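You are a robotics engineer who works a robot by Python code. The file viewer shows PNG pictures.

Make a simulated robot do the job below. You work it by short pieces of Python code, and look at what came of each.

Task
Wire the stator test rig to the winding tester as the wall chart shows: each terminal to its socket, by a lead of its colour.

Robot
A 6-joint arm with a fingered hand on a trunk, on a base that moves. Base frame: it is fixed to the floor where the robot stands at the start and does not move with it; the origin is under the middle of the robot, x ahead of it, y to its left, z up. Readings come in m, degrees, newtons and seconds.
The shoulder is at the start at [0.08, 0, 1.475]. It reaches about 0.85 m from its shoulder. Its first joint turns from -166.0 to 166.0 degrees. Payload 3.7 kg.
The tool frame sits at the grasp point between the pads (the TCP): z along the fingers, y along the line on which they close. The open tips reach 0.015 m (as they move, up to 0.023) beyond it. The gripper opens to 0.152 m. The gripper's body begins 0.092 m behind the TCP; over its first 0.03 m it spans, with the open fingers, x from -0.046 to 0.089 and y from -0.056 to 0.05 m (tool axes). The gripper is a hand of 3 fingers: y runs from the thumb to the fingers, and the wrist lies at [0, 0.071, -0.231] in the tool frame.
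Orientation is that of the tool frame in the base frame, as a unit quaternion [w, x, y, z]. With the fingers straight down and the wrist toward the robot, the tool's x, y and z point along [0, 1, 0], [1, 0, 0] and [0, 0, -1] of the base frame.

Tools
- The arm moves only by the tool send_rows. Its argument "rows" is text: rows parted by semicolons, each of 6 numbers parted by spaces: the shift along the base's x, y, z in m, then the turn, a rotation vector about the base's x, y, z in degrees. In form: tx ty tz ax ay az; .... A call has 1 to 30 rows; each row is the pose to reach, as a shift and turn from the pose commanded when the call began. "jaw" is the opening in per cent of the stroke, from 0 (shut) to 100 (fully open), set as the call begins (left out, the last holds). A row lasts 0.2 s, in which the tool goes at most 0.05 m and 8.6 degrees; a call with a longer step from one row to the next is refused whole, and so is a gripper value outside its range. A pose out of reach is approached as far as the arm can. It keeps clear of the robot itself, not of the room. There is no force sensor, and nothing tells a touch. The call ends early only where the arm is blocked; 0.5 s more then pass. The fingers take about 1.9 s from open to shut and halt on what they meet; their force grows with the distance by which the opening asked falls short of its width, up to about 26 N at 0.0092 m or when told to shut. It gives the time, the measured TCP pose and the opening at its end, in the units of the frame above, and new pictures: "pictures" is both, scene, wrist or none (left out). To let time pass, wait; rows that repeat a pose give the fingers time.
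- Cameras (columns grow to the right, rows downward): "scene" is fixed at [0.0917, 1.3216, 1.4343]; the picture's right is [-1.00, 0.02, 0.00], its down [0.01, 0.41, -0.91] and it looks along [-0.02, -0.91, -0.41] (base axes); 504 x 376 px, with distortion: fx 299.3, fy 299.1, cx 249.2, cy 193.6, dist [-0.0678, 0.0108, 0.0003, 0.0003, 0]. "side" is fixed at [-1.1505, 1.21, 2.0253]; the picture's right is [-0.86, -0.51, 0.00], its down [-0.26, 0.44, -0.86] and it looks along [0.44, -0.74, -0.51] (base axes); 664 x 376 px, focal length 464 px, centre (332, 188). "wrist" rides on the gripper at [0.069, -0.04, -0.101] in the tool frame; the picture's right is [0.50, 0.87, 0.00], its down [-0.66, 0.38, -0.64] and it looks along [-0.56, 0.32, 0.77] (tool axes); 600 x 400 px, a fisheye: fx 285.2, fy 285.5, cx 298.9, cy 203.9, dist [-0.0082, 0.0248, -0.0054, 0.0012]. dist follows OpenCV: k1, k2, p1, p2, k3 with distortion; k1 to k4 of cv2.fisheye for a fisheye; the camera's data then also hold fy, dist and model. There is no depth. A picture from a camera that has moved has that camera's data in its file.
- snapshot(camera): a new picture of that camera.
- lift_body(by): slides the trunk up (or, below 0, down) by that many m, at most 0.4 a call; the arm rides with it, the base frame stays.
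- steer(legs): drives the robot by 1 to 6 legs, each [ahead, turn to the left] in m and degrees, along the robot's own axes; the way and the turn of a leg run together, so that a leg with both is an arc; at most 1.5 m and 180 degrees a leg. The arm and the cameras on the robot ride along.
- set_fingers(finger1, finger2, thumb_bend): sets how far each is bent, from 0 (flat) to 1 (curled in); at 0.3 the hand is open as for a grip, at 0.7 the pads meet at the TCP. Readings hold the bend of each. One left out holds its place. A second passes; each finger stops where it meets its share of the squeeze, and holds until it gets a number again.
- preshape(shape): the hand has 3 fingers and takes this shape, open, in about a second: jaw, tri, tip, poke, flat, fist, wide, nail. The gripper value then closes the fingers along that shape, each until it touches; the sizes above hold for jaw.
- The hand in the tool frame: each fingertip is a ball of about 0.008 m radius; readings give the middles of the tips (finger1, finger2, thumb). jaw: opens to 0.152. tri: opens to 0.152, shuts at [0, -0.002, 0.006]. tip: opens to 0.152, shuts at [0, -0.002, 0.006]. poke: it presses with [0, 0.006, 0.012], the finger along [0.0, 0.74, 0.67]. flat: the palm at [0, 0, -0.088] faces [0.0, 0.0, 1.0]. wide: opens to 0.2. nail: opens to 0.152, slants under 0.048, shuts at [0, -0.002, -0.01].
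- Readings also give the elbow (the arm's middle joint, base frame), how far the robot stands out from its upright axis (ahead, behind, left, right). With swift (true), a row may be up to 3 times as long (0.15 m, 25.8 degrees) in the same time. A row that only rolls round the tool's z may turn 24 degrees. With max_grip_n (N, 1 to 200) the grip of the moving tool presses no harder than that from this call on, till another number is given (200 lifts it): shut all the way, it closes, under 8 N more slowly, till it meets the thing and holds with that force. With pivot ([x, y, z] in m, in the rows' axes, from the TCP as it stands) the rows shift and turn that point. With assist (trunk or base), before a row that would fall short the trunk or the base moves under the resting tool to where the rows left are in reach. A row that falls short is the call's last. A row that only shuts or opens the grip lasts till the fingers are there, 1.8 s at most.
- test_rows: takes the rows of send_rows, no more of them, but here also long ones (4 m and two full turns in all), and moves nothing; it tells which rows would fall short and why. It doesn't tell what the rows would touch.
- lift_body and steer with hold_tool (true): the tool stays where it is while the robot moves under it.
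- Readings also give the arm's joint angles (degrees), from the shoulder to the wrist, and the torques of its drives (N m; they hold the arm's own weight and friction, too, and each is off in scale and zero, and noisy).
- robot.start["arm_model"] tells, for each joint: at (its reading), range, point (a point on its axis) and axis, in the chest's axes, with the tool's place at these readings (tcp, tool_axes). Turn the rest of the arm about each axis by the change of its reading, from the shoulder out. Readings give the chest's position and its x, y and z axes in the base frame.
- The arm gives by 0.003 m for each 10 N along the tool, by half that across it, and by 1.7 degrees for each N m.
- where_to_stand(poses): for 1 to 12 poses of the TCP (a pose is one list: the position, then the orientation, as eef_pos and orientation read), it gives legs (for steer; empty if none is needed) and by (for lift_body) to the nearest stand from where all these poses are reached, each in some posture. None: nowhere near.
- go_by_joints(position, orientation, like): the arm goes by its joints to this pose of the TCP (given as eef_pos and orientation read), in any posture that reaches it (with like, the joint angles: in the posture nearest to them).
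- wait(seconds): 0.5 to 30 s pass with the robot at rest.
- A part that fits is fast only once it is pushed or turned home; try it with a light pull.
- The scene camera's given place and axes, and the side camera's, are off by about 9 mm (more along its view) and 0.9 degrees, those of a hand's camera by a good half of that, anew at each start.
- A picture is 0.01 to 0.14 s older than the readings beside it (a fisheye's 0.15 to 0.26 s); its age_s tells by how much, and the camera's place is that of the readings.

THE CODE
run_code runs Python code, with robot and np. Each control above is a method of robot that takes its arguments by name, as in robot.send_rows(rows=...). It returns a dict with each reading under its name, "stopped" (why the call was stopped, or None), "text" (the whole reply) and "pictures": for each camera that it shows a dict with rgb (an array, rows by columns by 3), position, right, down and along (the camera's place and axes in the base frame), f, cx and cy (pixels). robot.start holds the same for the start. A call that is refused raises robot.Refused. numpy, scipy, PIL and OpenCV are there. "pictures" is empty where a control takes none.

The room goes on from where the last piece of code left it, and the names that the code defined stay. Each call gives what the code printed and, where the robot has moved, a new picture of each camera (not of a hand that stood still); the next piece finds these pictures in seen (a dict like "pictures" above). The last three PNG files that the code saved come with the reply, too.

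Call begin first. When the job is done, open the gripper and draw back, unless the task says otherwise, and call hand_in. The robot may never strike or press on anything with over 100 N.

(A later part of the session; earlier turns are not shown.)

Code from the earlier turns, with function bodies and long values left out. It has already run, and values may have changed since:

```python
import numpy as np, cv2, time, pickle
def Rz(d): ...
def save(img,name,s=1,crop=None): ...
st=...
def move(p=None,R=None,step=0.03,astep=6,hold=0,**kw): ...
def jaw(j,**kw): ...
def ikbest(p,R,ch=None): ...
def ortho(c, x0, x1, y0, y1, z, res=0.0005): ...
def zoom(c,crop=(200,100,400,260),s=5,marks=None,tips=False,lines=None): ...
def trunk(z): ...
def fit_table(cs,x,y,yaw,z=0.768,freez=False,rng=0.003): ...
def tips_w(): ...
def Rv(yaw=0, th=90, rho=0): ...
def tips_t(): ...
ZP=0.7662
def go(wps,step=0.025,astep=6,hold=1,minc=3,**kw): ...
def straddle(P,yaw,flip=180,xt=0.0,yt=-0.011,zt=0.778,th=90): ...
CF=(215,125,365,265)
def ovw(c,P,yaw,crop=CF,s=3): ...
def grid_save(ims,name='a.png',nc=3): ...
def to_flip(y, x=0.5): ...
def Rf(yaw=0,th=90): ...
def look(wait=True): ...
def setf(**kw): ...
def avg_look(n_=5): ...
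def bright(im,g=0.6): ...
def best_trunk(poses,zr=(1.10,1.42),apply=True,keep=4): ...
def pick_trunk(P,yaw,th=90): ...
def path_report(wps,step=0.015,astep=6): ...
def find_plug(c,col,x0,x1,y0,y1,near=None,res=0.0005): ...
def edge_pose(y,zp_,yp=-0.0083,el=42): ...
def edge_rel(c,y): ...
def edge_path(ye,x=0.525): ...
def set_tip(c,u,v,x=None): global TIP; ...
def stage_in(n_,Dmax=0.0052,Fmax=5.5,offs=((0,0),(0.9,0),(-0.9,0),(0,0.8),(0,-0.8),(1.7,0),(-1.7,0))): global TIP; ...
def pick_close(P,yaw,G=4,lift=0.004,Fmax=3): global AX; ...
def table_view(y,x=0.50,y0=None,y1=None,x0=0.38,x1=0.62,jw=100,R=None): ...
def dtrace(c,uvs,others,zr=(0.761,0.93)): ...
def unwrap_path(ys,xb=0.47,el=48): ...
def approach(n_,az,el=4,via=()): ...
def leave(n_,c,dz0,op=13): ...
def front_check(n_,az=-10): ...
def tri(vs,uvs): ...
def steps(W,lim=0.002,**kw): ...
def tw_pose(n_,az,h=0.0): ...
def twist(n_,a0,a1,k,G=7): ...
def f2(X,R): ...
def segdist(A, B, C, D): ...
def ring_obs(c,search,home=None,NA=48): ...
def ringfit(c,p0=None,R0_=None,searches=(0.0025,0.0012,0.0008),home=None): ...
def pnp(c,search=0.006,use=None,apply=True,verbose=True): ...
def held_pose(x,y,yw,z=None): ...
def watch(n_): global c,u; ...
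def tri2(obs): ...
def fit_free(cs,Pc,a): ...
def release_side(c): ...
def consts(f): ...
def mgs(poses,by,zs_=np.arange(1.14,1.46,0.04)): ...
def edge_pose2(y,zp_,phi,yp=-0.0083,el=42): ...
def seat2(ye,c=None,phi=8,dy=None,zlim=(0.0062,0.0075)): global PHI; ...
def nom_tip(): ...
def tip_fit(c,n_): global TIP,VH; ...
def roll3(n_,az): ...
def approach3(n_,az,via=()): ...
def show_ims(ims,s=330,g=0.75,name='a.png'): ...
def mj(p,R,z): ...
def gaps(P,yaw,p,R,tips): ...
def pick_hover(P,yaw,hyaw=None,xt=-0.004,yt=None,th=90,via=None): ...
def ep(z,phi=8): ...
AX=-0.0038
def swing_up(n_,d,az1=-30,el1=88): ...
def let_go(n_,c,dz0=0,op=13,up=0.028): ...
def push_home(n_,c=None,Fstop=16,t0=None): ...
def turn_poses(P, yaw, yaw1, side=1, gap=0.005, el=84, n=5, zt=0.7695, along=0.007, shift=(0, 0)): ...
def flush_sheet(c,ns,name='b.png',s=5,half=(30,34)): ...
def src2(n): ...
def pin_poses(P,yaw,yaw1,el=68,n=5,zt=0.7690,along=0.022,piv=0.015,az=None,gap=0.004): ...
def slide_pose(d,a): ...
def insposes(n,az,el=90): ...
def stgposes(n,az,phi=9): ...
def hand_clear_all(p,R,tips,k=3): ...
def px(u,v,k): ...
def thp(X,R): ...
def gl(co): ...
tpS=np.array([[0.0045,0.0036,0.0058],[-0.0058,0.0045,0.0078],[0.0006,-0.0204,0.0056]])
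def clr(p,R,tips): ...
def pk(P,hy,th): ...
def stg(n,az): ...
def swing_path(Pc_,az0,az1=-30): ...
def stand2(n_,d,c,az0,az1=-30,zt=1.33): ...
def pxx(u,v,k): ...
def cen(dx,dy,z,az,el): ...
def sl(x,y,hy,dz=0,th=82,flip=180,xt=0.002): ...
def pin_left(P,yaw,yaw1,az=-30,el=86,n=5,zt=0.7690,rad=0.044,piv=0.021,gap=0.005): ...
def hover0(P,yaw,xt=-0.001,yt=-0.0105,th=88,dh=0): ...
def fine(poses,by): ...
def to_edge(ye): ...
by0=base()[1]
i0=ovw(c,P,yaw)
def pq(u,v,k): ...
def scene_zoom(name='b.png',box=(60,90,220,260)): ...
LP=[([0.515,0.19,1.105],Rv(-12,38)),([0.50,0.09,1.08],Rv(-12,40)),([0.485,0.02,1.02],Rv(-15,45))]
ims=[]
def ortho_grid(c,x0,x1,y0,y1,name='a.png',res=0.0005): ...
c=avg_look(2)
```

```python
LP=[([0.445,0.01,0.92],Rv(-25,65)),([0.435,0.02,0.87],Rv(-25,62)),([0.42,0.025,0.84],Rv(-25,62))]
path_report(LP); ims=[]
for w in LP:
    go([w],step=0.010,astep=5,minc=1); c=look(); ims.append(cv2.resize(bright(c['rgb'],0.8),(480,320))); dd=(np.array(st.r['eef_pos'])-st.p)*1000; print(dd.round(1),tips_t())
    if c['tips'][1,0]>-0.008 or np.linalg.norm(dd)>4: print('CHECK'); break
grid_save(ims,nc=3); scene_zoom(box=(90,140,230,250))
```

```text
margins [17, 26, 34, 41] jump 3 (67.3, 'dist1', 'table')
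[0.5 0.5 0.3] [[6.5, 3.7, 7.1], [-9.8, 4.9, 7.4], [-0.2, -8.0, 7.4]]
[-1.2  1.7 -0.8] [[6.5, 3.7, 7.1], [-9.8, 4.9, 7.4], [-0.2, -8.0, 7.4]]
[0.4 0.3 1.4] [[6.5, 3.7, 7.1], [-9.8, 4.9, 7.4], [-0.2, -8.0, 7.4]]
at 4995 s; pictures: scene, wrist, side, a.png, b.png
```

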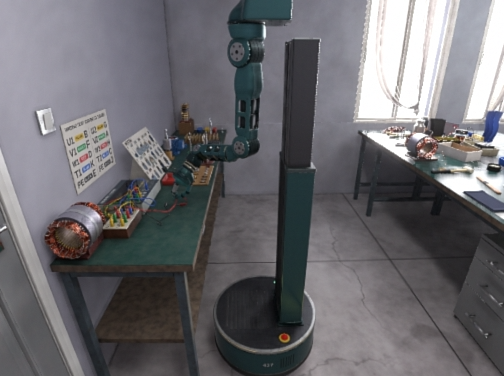

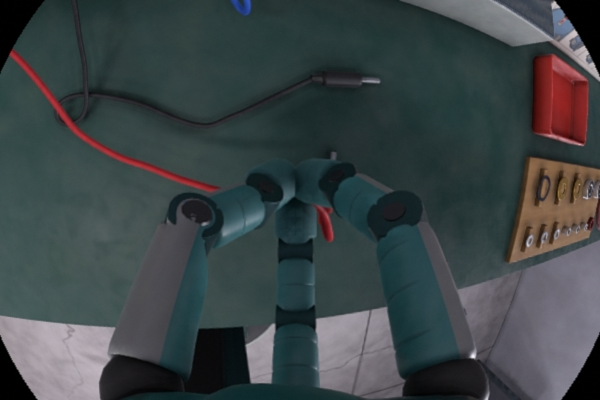

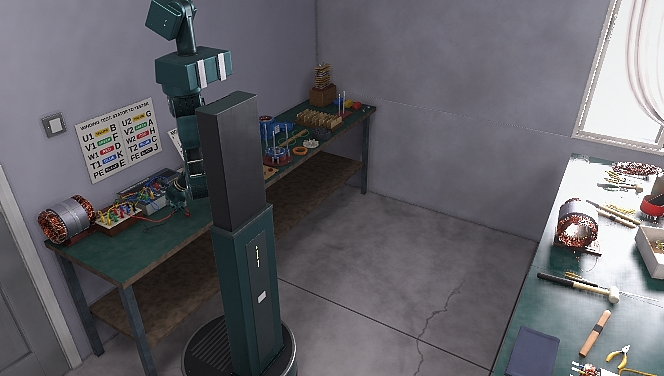

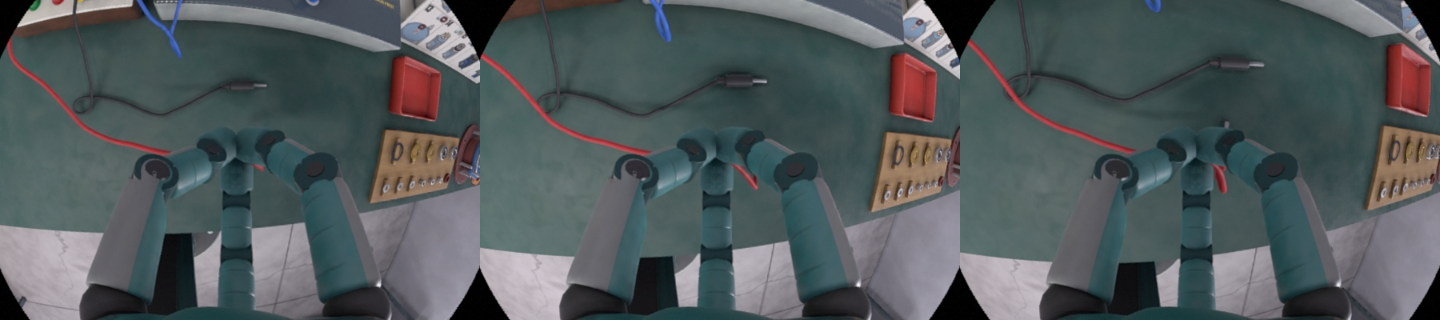

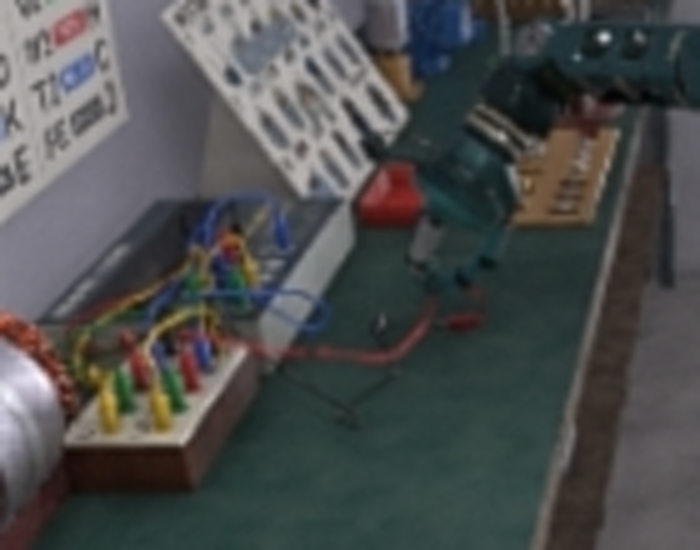

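```python
LP=[([0.412,0.045,0.81],Rv(-25,66)),([0.405,0.062,0.788],Rv(-25,72)),([0.403,0.07,0.778],Rv(-25,76))]
path_report(LP); ims=[]
for w in LP:
    go([w],step=0.006,astep=4,minc=0); c=look(); ims.append(cv2.resize(bright(c['rgb'],0.8),(480,320)))
jaw(16); c=look(); ims.append(cv2.resize(bright(c['rgb'],0.8),(480,320)))
move(st.p+[0.003,0,0.04],step=0.008,hold=1); c=look(); ims.append(cv2.resize(bright(c['rgb'],0.8),(480,320)))
grid_save(ims,'b.png',nc=3)
c=table_view(0.05,x=0.44,x0=0.33,x1=0.60,y0=-0.12,y1=0.28,R=Rv(-15,66))
```

```text
margins [45, 47] jump 4 (9.0, 'dist1', 'table')
pnp holes 0 ring (64, 64) true-cmd [-0.4  0.8  1.2] [ 0.24  0.04 -0.04]
at 5008 s; pictures: scene, wrist, side, b.png, a.png
```

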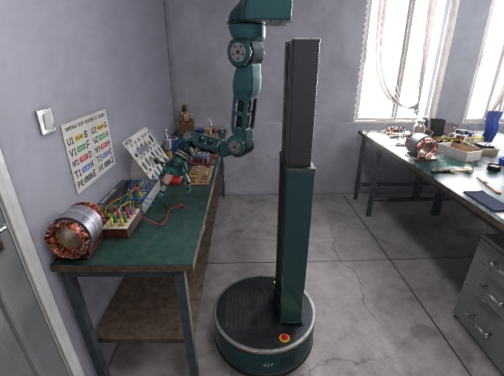

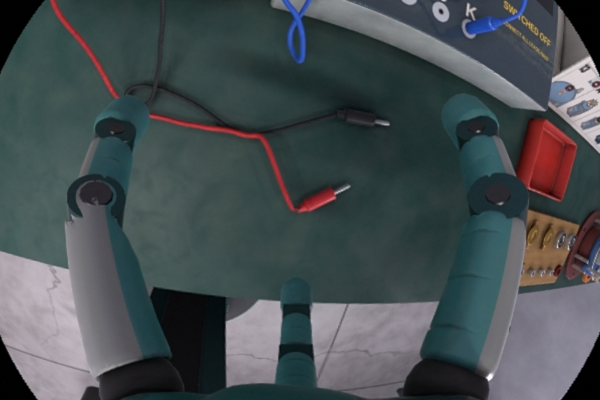

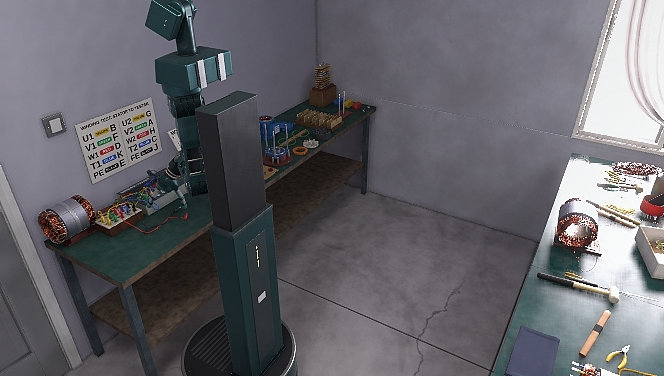

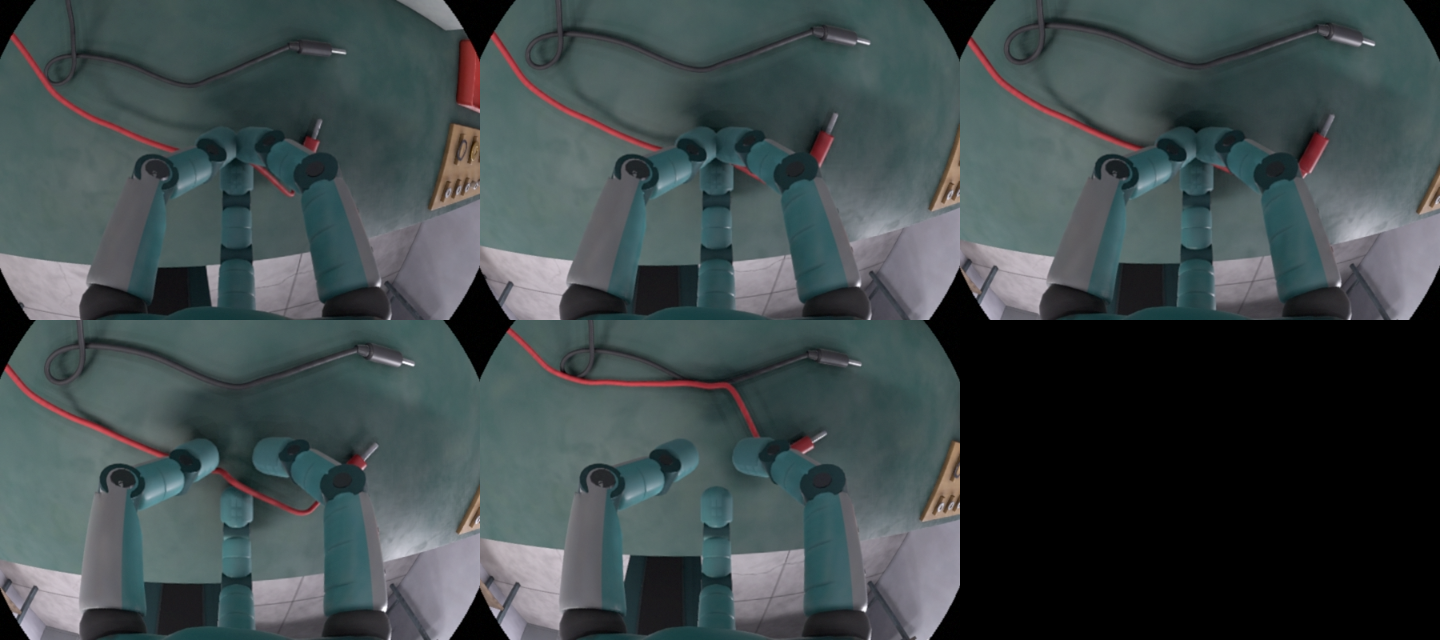

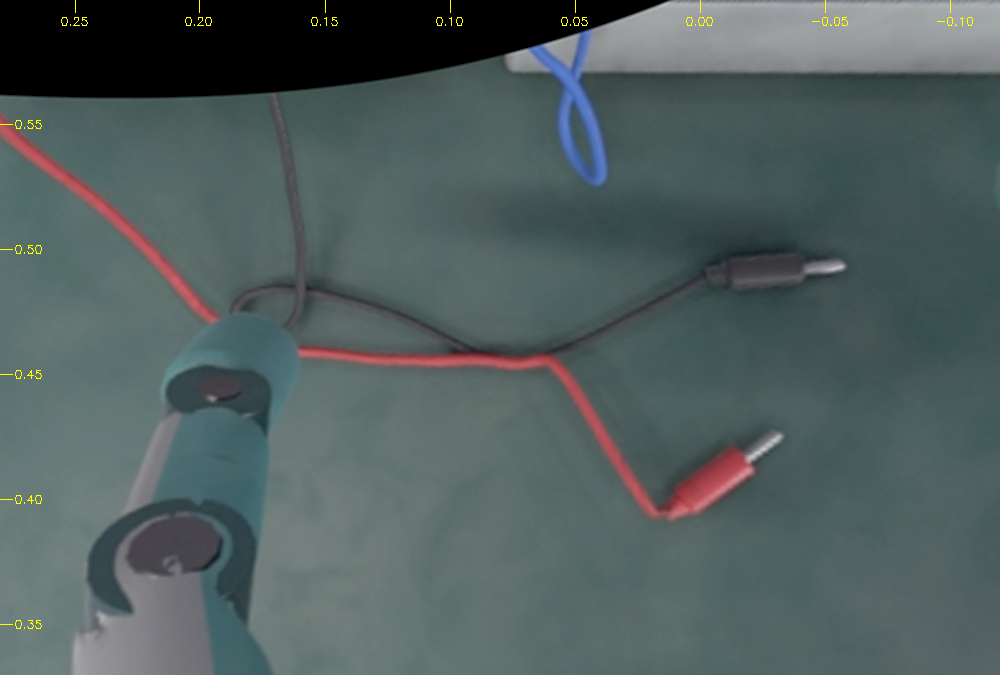

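```python
Pr2,yr2=find_plug(c,'red',0.37,0.45,-0.05,0.04)
if abs(yr2+54)>90: Pr2,yr2,s_=fit_table([c],Pr2[0],Pr2[1],yr2-180,z=ZP)
P,yaw=Pr2,yr2
def fine(poses,by): return mgs(poses,by,zs_=np.arange(1.30,1.476,0.01))
print([(hy,th,fine(pk(P,hy,th),by0)) for hy in (-54,-50,-46) for th in (87,82)])
print([(ye_,fine([edge_pose(ye_,0.005)],by0),hand_clear_all(*edge_pose(ye_,0.005),tpS,k=2)) for ye_ in (-0.04,-0.05,-0.06)])
```

```text
found [ 0.4075 -0.005   0.7662] yaw -55.2 scores 0.34 3.64
[(-54, 87, '15@1.45'), (-54, 82, '18@1.46'), (-50, 87, '16@1.45'), (-50, 82, '19@1.46'), (-46, 87, '19@1.46'), (-46, 82, '21@1.47')]
[(-0.04, '42@1.43', [('tester', 12.1, 'dist1'), ('plug', 30.9, 'mid1')]), (-0.05, '42@1.42', [('tester', 12.1, 'dist1'), ('plug', 24.9, 'dj1')]), (-0.06, '41@1.42', [('tester', 12.1, 'dist1'), ('plug', 18.3, 'dist1')])]
at 5008 s; pictures: none, as the robot has not moved
```

```python
jaw(20); trunk(1.44); to_flip(-0.04,x=0.49); print(pick_trunk(P,-53,86))
best_trunk(pk(P,-53,86)+[(st.p,st.R)],zr=(1.38,1.47),keep=2)
c,P,yaw=pick_hover(P,yaw,hyaw=-53,xt=-0.0045,via=[(np.array([P[0]+0.03,P[1]-0.01,0.84]),Rf(-25,70))],th=86); i0=ovw(c,P,yaw)
c,ims,held=pick_close(P,yaw,Fmax=3)
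move(st.p+[0,0,0.008],step=0.005,hold=1); c=look(); print(tips_t()); ims.append(zoom(c,CF,3))
grid_save([bright(cv2.resize(i,(270,252)),0.7) for i in [i0]+ims],nc=5)
print([(np.round(w[0],3)) for w in edge_path(-0.055)]); path_report(edge_path(-0.055),step=0.008,astep=4)
```

```text
Traceback (most recent call last):
  File "code595", line 1, in <module>
    jaw(20); trunk(1.44); to_flip(-0.04,x=0.49); print(pick_trunk(P,-53,86))
                          ~~~~~~~^^^^^^^^^^^^^^
RuntimeError: path margin 28 jump 26
at 5012 s; pictures: scene, wrist, side
```

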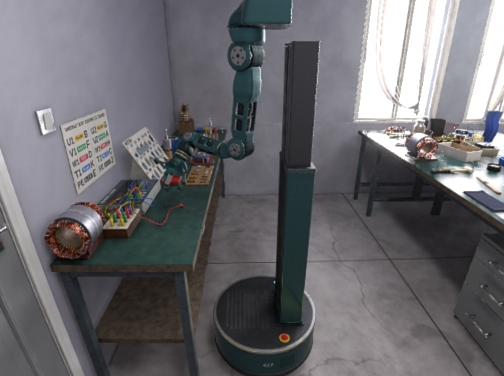

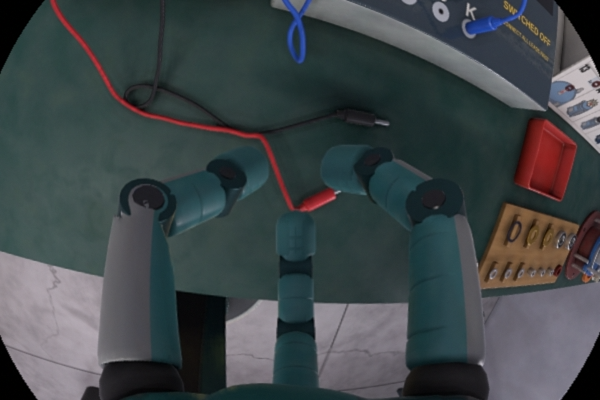

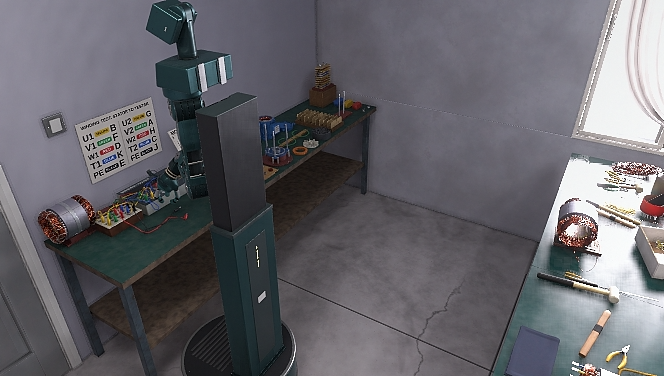

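```python
def to_flip2(y,x=0.50):
    go([([x+0.02,y,0.89],Rv(0,25)),(None,Rv(0,25)@Rz(-60)),(None,Rv(0,25)@Rz(-120)),(None,Rv(0,25)@Rz(-175)),([x,y,0.87],Rv(0,60)@Rz(-180))],step=0.015,astep=4)
to_flip2(-0.04,x=0.49)
best_trunk(pk(P,-53,86)+[(st.p,st.R)],zr=(1.38,1.47),keep=2)
c,P,yaw=pick_hover(P,yaw,hyaw=-53,xt=-0.0045,via=[(np.array([P[0]+0.03,P[1]-0.01,0.84]),Rf(-25,70))],th=86); i0=ovw(c,P,yaw)
c,ims,held=pick_close(P,yaw,Fmax=3)
move(st.p+[0,0,0.008],step=0.005,hold=1); c=look(); print(tips_t()); ims.append(zoom(c,CF,3))
grid_save([bright(cv2.resize(i,(270,252)),0.7) for i in [i0]+ims],nc=5)
print([(np.round(w[0],3)) for w in edge_path(-0.055)]); path_report(edge_path(-0.055),step=0.008,astep=4)
```

```text
trunk 1.45 margin 15 (now 1.44: 13)
plug [ 0.4092 -0.0052  0.7662] yaw -54.8 score 3.39
clearance at surface (10.3, 'dist0', 'table')
down at 0.7674810535213819 [0.7703 0.7699 0.7709] [-1.2  1.4  4.4]
plug [ 0.408  -0.0069  0.7662] yaw -54.6 score 3.42 tool [ -4.9 -11.7  10.7]
[[5.2, 3.3, 8.0], [-6.3, 3.6, 8.5], [0.0, -18.5, 5.9]]
[[5.2, 3.3, 8.0], [-6.3, 3.6, 8.5], [0.0, -18.5, 5.9]]
HELD
[[5.2, 3.3, 8.0], [-6.3, 3.6, 8.5], [0.0, -18.5, 5.9]]
[array([0.414, 0.006, 0.8  ]), array([ 0.424, -0.012,  0.835]), array([ 0.53 , -0.031,  0.845]), array([ 0.55 , -0.05 ,  0.849]), array([ 0.56 , -0.05 ,  0.844])]
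margins [23, 27, 34, 45, 59, 57, 59, 62, 66, 69, 66, 65, 60, 55, 50] jump 6 (22.8, 'dist1', 'tester')
at 5044 s; pictures: scene, wrist, side, a.png
```

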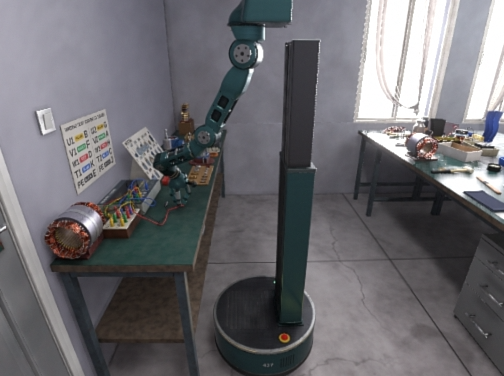

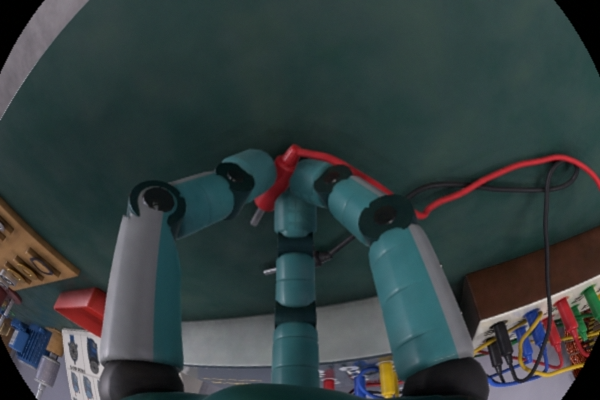

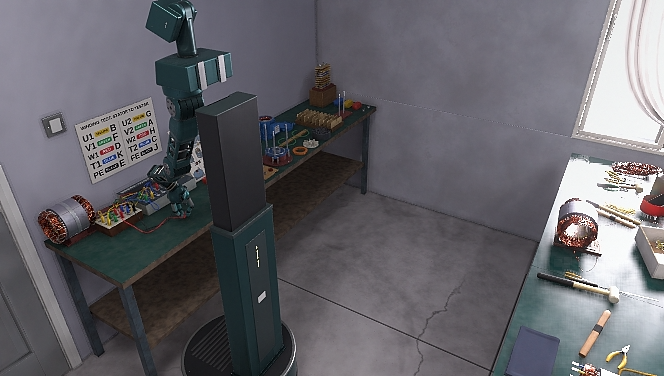

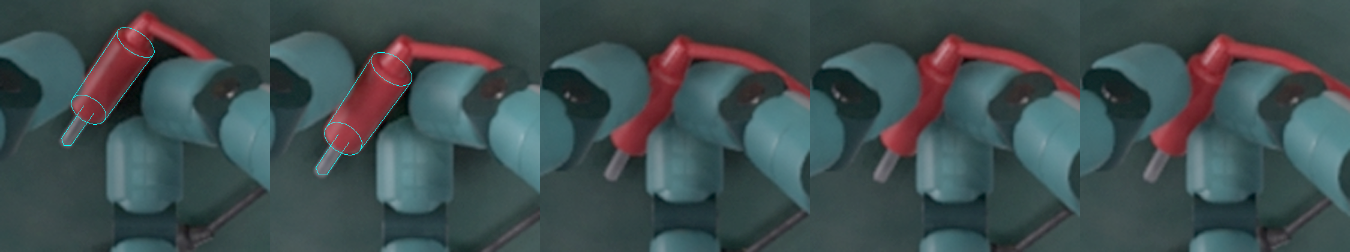

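```python
move(st.p+[0,0,0.7705-tips_w()[:,2].mean()],step=0.004,hold=1)
setf(finger1=0.70,finger2=0.70,thumb_bend=0.605); move(st.p+[0,0,0.012],step=0.004,hold=1)
c=look(); pnp(c); P,yaw,s_=fit_table([c],P[0],P[1],yaw,z=ZP,rng=0.004); print(P,yaw,s_,tips_w()[:,2]); save(bright(ovw(c,P,yaw),0.7),'a.png')
print(src2('tips_w'))
```

```text
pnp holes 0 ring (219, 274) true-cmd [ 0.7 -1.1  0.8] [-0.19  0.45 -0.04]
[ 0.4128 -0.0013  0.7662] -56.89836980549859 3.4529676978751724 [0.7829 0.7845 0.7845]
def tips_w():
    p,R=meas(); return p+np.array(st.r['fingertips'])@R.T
at 5049 s; pictures: scene, wrist, side, a.png
```

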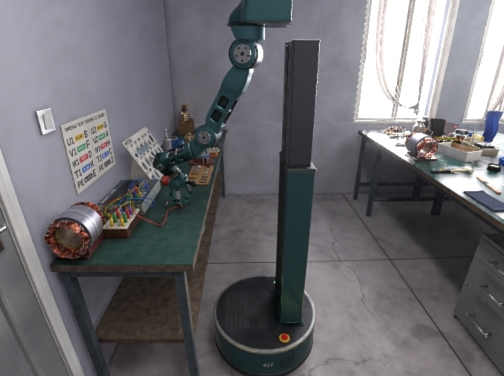

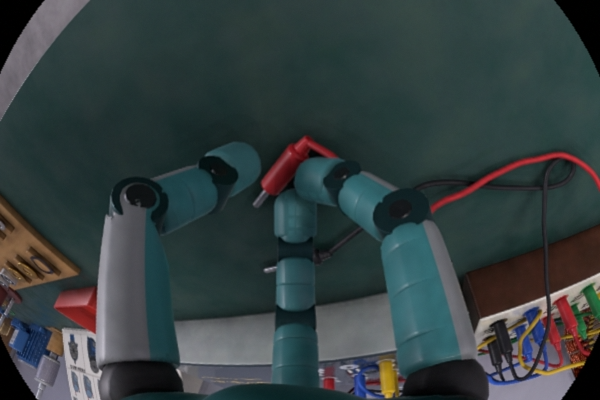

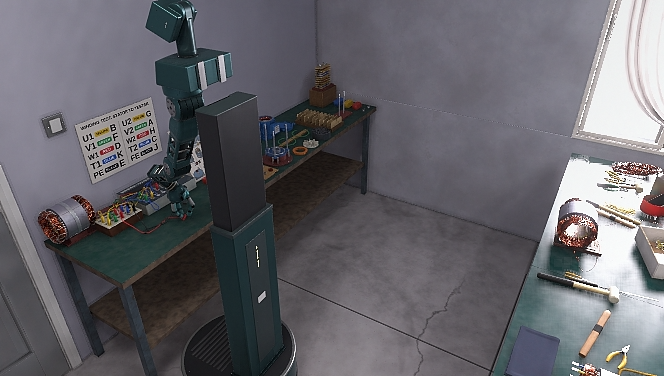

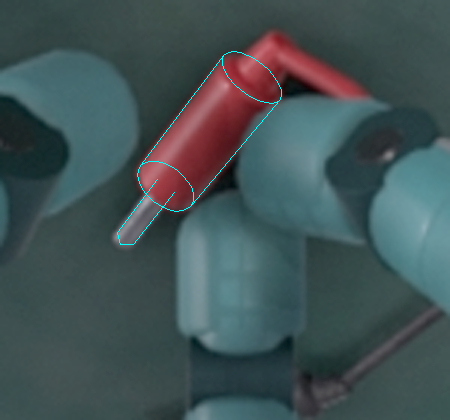

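```python
p_,R_=straddle(P,-56,xt=-0.004,yt=-0.0108,zt=0.783,th=87); dev=c['fp']-c['cp']; print(round(ikbest(p_,R_)[1]),round(ikbest(p_-[0,0,0.018],R_)[1]))
move(p_-dev,R_,hold=1); st.dz=dev[2]
c=look(); pnp(c); P,yaw,s_=fit_table([c],P[0],P[1],yaw,z=ZP,rng=0.003); print((c['fR'].T@(P-c['fp'])*1000).round(1)); i0=ovw(c,P,yaw)
c,ims,held=pick_close(P,yaw,Fmax=5)
move(st.p+[0,0,0.008],step=0.005,hold=1); c=look(); print(tips_t()); ims.append(zoom(c,CF,3))
grid_save([bright(cv2.resize(i,(270,252)),0.7) for i in [i0]+ims],nc=5)
```

```text
23 20
pnp holes 0 ring (223, 269) true-cmd [ 0.5 -0.6  0.8] [-0.2   0.31 -0.13]
[ -3.5 -10.2  22.9]
down at 0.767188375177355 [0.7694 0.7705 0.7705] [-0.7  0.1  5.3]
plug [ 0.4104 -0.0008  0.7662] yaw -57.1 score 3.23 tool [ -2.8 -12.5   8.3]
[[6.2, 3.3, 7.8], [-6.4, 3.3, 8.4], [0.2, -19.0, 5.8]]
[[5.8, 3.2, 8.0], [-6.4, 3.3, 8.4], [0.4, -19.0, 5.8]]
HELD
[[5.8, 3.2, 8.0], [-6.4, 3.3, 8.4], [0.4, -19.0, 5.8]]
at 5059 s; pictures: scene, wrist, side, a.png
```

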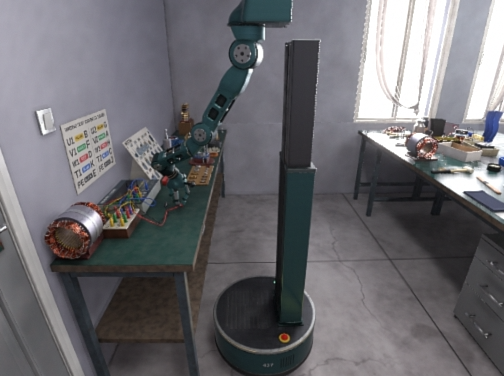

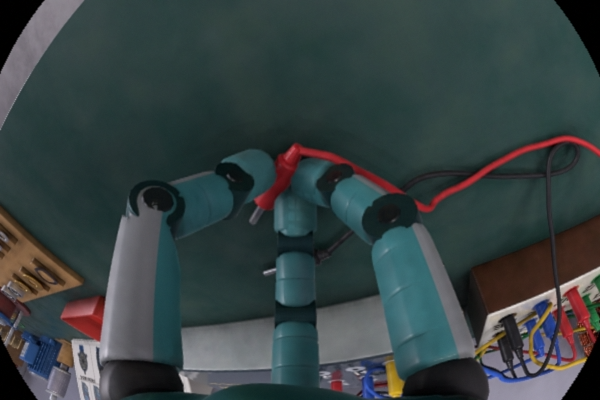

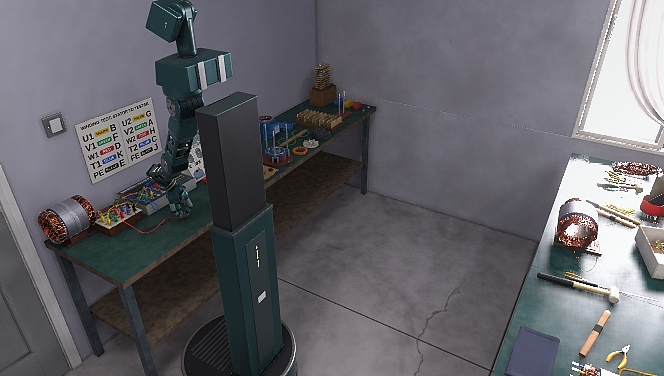

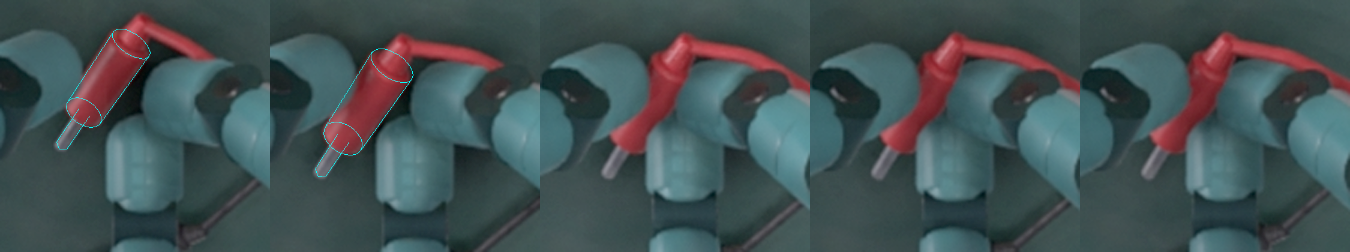

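```python
ye=-0.055; pe,Re=edge_pose(ye,0.020); print(st.p, np.degrees(np.arctan2(-st.R[1,0],-st.R[0,0])))
for r1,r2 in ((124,115),(128,120),(120,108)):
    Wp=[([0.42,0.002,0.797],Rv(0,74)@Rz(-r1)),([0.445,-0.012,0.82],Rv(0,56)@Rz(-r2)),([0.50,-0.04,0.84],Rv(0,44)@Rz(-100)),(pe+[-0.015,0,0.005],Rv(0,42)@Rz(-92)),(pe,Re)]
    path_report(Wp,step=0.008,astep=4)
```

```text
[0.4186 0.0093 0.7877] -56.00000000000001
margins [23, 27, 31, 36, 38, 40, 42, 43, 44] jump 7 (22.8, 'dist1', 'tester')
margins [23, 28, 34, 39, 40, 41, 43, 43, 46] jump 7 (22.8, 'dist1', 'tester')
margins [22, 25, 29, 33, 36, 39, 42, 43, 44] jump 7 (22.8, 'dist1', 'tester')
at 5059 s; pictures: none, as the robot has not moved
```

```python
Wp=[([0.42,0.002,0.797],Rv(0,74)@Rz(-120)),([0.445,-0.012,0.82],Rv(0,56)@Rz(-108)),([0.50,-0.04,0.84],Rv(0,44)@Rz(-98)),(pe+[-0.015,0,0.005],Rv(0,42)@Rz(-92)),(pe,Re)]
ims=[]
for w in Wp:
    go([w],step=0.007,astep=4,minc=1); c=look(); ims.append(cv2.resize(bright(c['rgb'],0.7),(450,300))); print(tips_t())
    if c['tips'][2,1]>-0.0178: print('TWISTING'); break
else: print(edge_rel(c,ye))
ims.append(cv2.resize(bright(zoom(c,(210,120,390,240),2.5),0.7),(450,300))); grid_save(ims,nc=3)
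```

```text
[[5.8, 3.2, 8.0], [-6.4, 3.3, 8.4], [0.4, -19.0, 5.8]]
[[5.8, 3.2, 8.0], [-6.4, 3.3, 8.4], [0.4, -19.0, 5.8]]
[[5.8, 3.2, 8.0], [-6.4, 3.3, 8.4], [0.4, -19.0, 5.8]]
[[5.8, 3.2, 8.0], [-6.4, 3.3, 8.4], [0.4, -19.0, 5.8]]
[[5.8, 3.2, 8.0], [-6.4, 3.3, 8.4], [0.4, -19.0, 5.8]]
[-9.  26.2]
at 5070 s; pictures: scene, wrist, side, a.png
```

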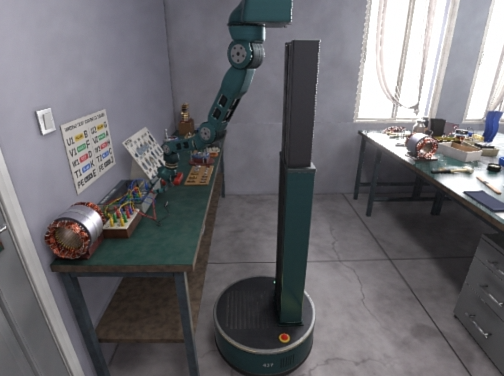

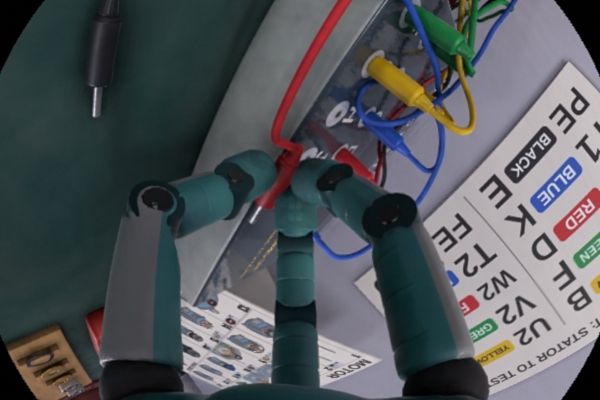

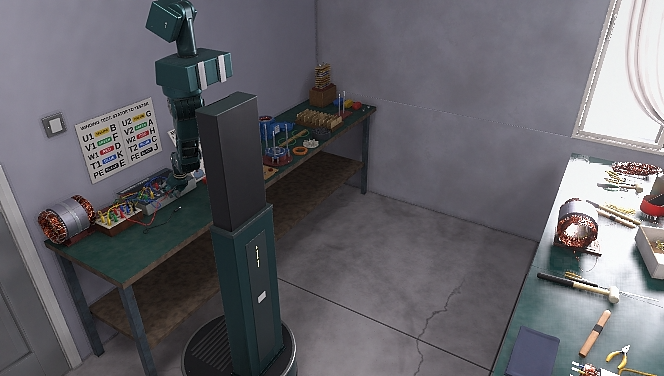

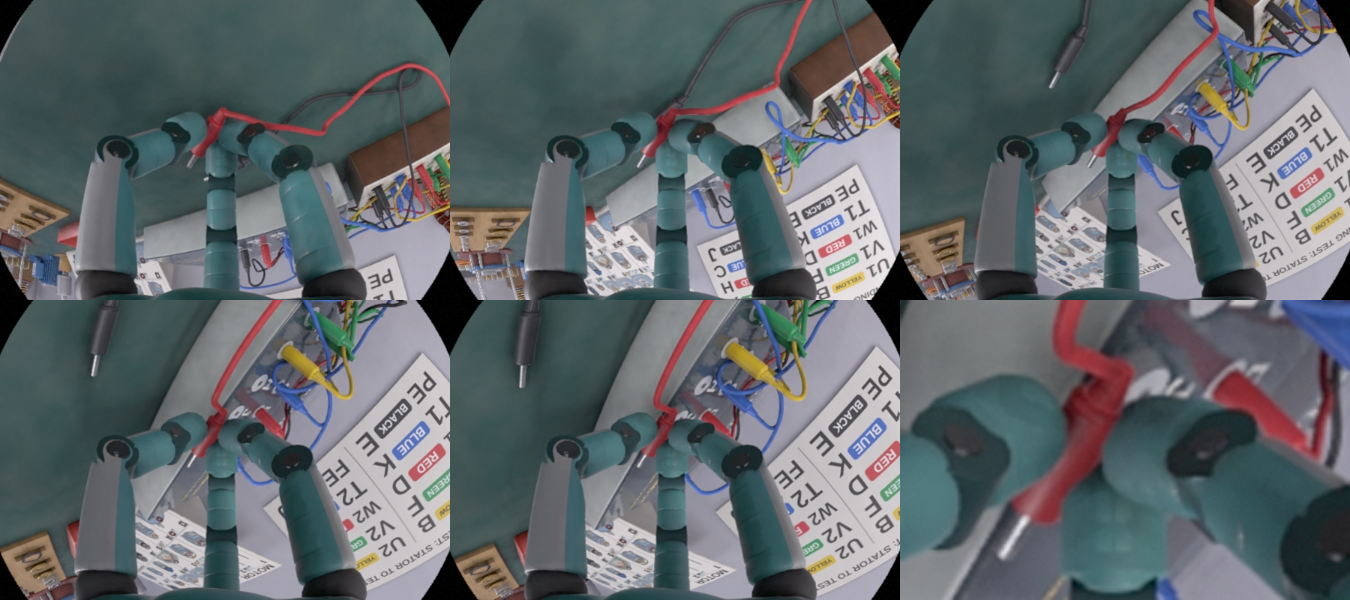

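```python
for n in ['seat2','roll3','stage_in','stand2','regrip','push_home','let_go','front_check','set_tip']:
    try:
        src2(n)
    except Exception as e:
        print(n,e)
print(st.p, ye)
```

```text
[ 0.5599 -0.0522  0.8436] -0.055
at 5070 s; pictures: none, as the robot has not moved
```

```python
for n in ['seat2','roll3','stage_in','stand2','regrip','push_home','let_go','front_check','set_tip']:
    try:
        r=src2(n)
        print(r)
    except Exception as e:
        print(n,e)
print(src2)
```

```text
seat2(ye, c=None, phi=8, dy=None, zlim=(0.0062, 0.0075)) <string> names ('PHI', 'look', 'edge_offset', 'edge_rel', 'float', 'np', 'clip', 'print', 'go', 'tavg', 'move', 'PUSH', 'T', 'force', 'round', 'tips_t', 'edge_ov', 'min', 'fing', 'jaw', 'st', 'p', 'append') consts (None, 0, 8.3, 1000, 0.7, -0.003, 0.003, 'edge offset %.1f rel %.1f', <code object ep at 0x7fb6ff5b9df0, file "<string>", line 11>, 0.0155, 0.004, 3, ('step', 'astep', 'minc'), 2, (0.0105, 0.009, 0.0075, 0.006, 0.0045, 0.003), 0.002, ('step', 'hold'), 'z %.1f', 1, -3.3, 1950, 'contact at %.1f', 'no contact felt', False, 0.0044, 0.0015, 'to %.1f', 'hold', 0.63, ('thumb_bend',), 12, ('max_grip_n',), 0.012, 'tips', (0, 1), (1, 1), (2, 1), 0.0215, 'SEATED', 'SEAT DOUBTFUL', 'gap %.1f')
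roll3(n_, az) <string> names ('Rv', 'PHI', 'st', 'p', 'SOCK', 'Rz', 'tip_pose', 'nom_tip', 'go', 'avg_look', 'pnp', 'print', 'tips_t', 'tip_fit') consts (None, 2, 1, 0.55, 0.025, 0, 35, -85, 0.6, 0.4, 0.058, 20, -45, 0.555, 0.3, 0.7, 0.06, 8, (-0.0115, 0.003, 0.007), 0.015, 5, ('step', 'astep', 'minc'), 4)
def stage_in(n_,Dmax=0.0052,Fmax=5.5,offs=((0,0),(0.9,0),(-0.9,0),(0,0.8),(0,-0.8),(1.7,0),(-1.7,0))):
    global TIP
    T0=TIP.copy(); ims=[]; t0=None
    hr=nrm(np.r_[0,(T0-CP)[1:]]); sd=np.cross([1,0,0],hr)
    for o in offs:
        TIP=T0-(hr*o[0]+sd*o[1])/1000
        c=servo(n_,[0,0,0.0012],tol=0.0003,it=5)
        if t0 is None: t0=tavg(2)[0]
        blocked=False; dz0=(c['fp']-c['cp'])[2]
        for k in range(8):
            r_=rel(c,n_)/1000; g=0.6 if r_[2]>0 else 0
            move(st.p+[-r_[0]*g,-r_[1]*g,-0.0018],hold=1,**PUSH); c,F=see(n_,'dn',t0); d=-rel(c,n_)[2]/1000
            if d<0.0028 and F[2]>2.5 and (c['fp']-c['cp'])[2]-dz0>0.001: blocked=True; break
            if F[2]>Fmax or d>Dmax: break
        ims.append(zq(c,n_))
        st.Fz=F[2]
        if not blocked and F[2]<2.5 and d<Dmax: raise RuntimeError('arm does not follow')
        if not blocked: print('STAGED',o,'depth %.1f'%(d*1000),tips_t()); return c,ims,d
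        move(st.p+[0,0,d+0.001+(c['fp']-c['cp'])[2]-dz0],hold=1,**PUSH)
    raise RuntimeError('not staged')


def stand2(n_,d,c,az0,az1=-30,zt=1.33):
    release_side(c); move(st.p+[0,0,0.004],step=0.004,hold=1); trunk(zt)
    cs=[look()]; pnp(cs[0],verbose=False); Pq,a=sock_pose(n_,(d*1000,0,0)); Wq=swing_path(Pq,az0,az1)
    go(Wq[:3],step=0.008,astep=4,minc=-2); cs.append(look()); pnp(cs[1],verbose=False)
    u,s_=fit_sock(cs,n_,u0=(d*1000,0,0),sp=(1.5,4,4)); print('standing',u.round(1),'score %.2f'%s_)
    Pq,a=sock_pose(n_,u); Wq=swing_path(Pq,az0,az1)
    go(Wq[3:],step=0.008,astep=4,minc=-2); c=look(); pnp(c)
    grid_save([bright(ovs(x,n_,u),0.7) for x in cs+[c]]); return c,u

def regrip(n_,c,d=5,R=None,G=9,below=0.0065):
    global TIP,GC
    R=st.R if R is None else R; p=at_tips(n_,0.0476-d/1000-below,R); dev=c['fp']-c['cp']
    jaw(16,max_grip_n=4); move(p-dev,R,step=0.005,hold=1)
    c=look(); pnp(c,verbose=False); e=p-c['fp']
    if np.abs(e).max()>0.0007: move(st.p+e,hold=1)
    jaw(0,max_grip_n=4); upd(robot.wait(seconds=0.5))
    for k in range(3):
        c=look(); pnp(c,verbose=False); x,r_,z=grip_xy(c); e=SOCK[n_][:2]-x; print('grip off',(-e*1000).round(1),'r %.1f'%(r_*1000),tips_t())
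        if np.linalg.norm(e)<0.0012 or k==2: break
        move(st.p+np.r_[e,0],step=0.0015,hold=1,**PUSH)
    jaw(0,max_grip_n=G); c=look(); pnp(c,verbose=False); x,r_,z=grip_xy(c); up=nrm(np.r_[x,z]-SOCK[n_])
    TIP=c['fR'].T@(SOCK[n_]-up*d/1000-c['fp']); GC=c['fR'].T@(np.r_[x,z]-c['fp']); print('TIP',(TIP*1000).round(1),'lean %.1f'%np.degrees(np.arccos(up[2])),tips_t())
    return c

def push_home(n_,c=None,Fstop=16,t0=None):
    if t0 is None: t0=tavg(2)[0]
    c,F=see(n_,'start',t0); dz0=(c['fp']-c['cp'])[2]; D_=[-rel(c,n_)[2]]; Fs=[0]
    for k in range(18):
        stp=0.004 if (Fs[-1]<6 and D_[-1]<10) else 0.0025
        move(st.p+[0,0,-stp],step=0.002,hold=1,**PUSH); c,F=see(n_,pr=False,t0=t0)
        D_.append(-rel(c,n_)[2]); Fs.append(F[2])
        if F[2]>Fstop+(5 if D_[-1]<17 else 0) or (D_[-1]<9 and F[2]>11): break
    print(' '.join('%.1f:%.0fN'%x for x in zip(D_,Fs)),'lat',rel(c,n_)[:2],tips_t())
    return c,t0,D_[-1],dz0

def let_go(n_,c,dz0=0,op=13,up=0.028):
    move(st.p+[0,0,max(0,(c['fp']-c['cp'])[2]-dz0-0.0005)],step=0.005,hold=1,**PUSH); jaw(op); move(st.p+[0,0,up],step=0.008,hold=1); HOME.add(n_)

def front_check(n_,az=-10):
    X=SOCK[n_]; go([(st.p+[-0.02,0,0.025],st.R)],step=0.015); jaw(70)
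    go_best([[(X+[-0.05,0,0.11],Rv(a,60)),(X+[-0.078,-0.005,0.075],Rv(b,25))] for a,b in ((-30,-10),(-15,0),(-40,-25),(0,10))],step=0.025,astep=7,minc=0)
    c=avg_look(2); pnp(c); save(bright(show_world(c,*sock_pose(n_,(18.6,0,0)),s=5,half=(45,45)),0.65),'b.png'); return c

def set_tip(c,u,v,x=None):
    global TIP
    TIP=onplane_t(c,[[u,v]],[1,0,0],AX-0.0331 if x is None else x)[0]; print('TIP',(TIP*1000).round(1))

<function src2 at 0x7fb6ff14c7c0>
at 5070 s; pictures: none, as the robot has not moved
```

```python
for zp in (0.019,0.0155,0.013):
    go([edge_pose(ye,zp)],step=0.003,astep=3,minc=0)
    print(zp,tips_t())
c=look()
print(edge_rel(c) if True else None)
save(bright(c['rgb'],0.7),'a.png')
```

```text
0.019 [[5.8, 3.2, 8.0], [-6.4, 3.3, 8.4], [0.4, -19.0, 5.8]]
0.0155 [[5.8, 3.2, 8.0], [-6.4, 3.3, 8.4], [0.4, -19.0, 5.8]]
0.013 [[5.8, 3.2, 8.0], [-6.4, 3.3, 8.4], [0.4, -19.0, 5.8]]
Traceback (most recent call last):
  File "code603", line 5, in <module>
    print(edge_rel(c) if True else None)
          ~~~~~~~~^^^
TypeError: edge_rel() missing 1 required positional argument: 'y'
at 5073 s; pictures: scene, wrist, side
```

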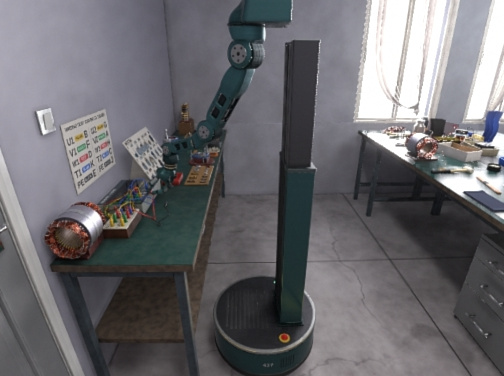

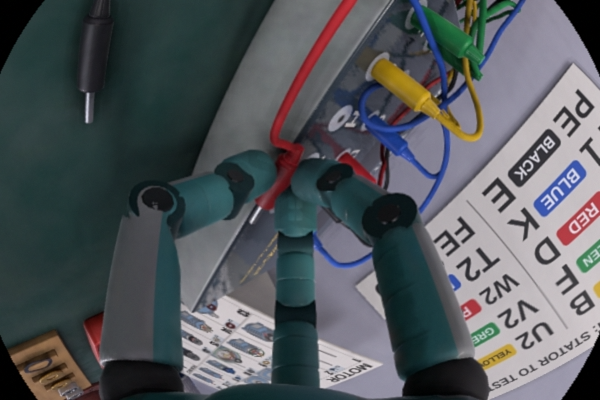

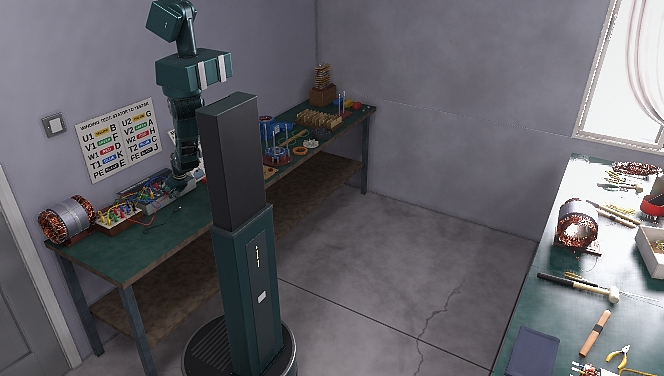

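```python
c=look()
c,ims,ok=seat2(ye,c=c,phi=10,zlim=(0.0062,0.0068))
print(ok,AX)
grid_save(ims)
```

```text
edge offset -1.2 rel -0.2
z 10.5 [-0.7  0.1  0.2] [[6.0, 3.0, 8.1], [-6.4, 3.3, 8.4], [0.4, -19.0, 5.8]]
z 9.0 [-0.6  1.5 -6.2] [[6.0, 3.0, 8.1], [-6.4, 3.3, 8.4], [0.4, -19.0, 5.8]]
contact at 12.2
to 6.8
[[6.5, 3.1, 8.4], [-5.0, 3.4, 8.1], [0.5, -19.8, 5.7]]
SEATED gap 23.1
True -0.0027817820169576224
at 5082 s; pictures: scene, wrist, side, a.png
```

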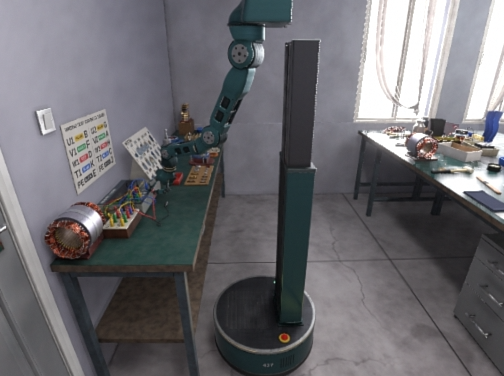

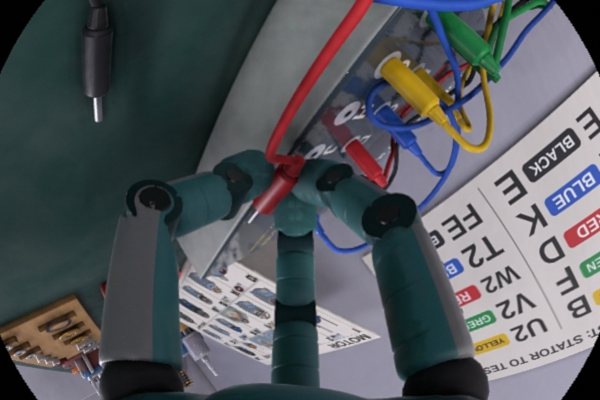

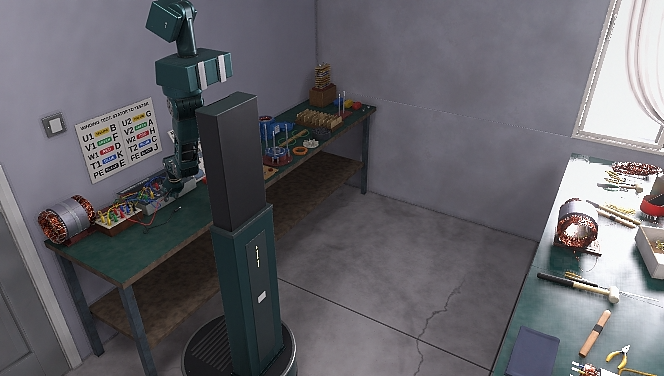

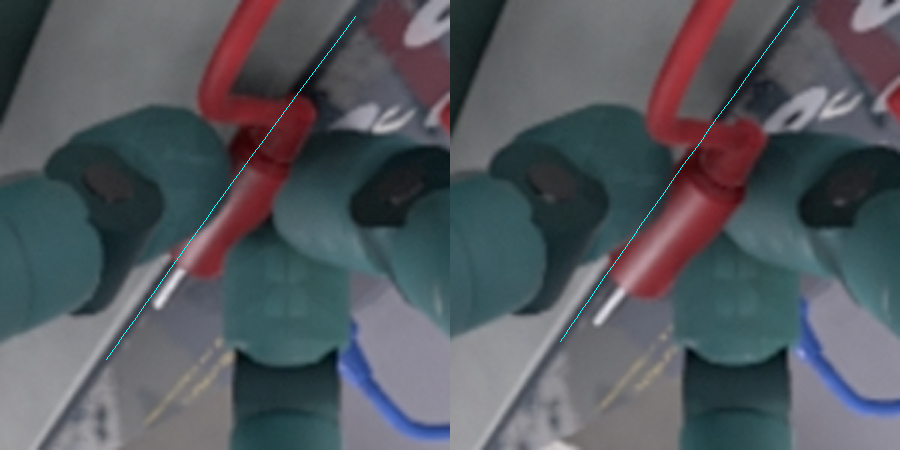

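```python
move(st.p+[-0.012,0,0.005],step=0.005); trunk(1.30)
print(tips_t())
c=roll3('H',5)
```

```text
[[6.5, 3.1, 8.4], [-5.0, 3.4, 8.1], [0.5, -19.8, 5.7]]
pnp holes 0 ring (179, 190) true-cmd [ 1.2  0.2 -0.9] [ 0.09  0.16 -0.13]
[[6.5, 3.1, 8.4], [-5.0, 3.4, 8.1], [0.5, -19.8, 5.7]]
VH [ -3.1  -8.    6.6 -77.6  -0.4] score 2.64 TIP [-35.4  -8.2  13.7] px [250.5 220.6] [-9.8  3.5  5.9]
grid origin 234 198 scale 10
at 5091 s; pictures: scene, wrist, side, b.png
```

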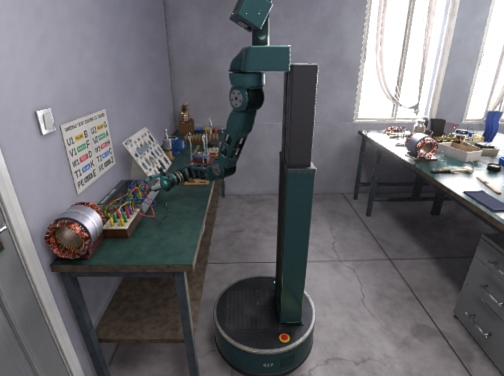

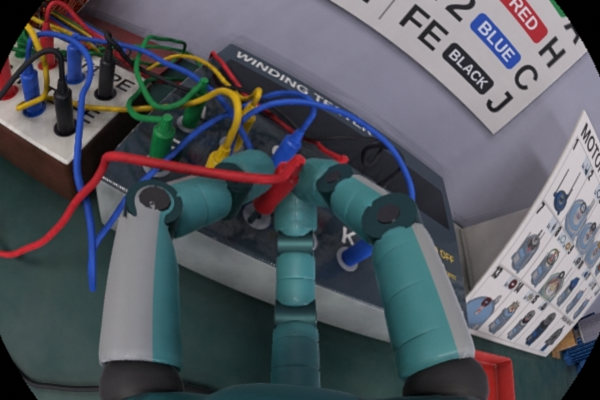

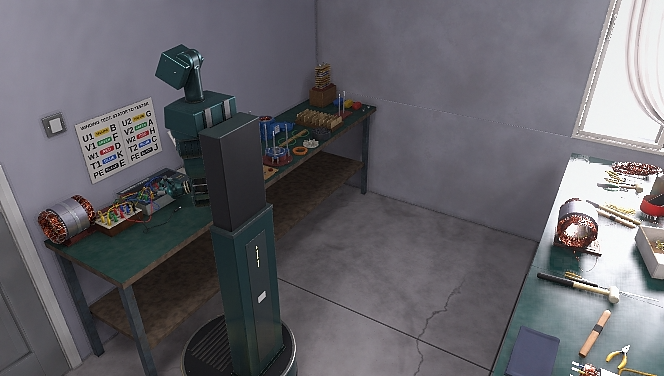

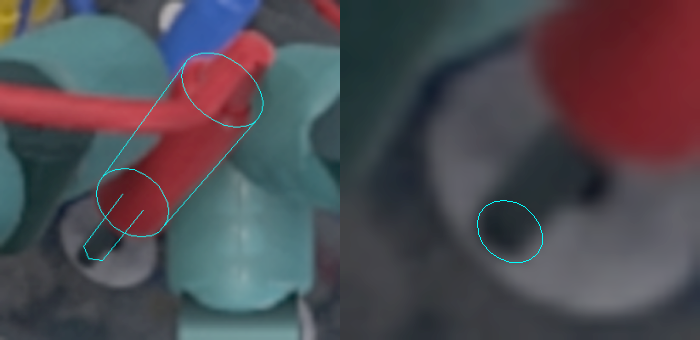

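```python
set_tip(c,250.4,220.4)
c,ims,d=stage_in('H',Dmax=0.0068,Fmax=4.5)
grid_save(ims+[bright(c['rgb'],0.7)] if False else ims)
```

```text
TIP [-35.9  -8.2  14.4]
servo 4 [0.1 0.5 1.3]
dn [ 0.1 -0.7 -0.8] dev [ 0.7  0.1 -0.9] F [ 1.2  0.4 -0.5] 
dn [ 0.3 -0.8 -1.8] dev [ 0.9  0.  -0.1] F [ 0.2  0.4 -0.1] 
dn [ 0.4 -0.7 -4.2] dev [ 1.   0.  -0.6] F [ 0.8 -0.1 -0.5] 
dn [ 0.6 -0.5 -5.2] dev [1.1 0.3 0.2] F [1.1 0.1 0.8] 
dn [ 0.6 -0.7 -6.3] dev [1.  0.1 0.9] F [-0.1 -0.4  2.9] 
dn [ 0.7 -0.5 -7.5] dev [1.  0.3 1.4] F [-0.1 -0.3  4.4] 
STAGED (0, 0) depth 7.5 [[6.5, 3.1, 8.4], [-5.0, 3.4, 8.1], [0.5, -19.8, 5.7]]
at 5104 s; pictures: scene, wrist, side, a.png
```

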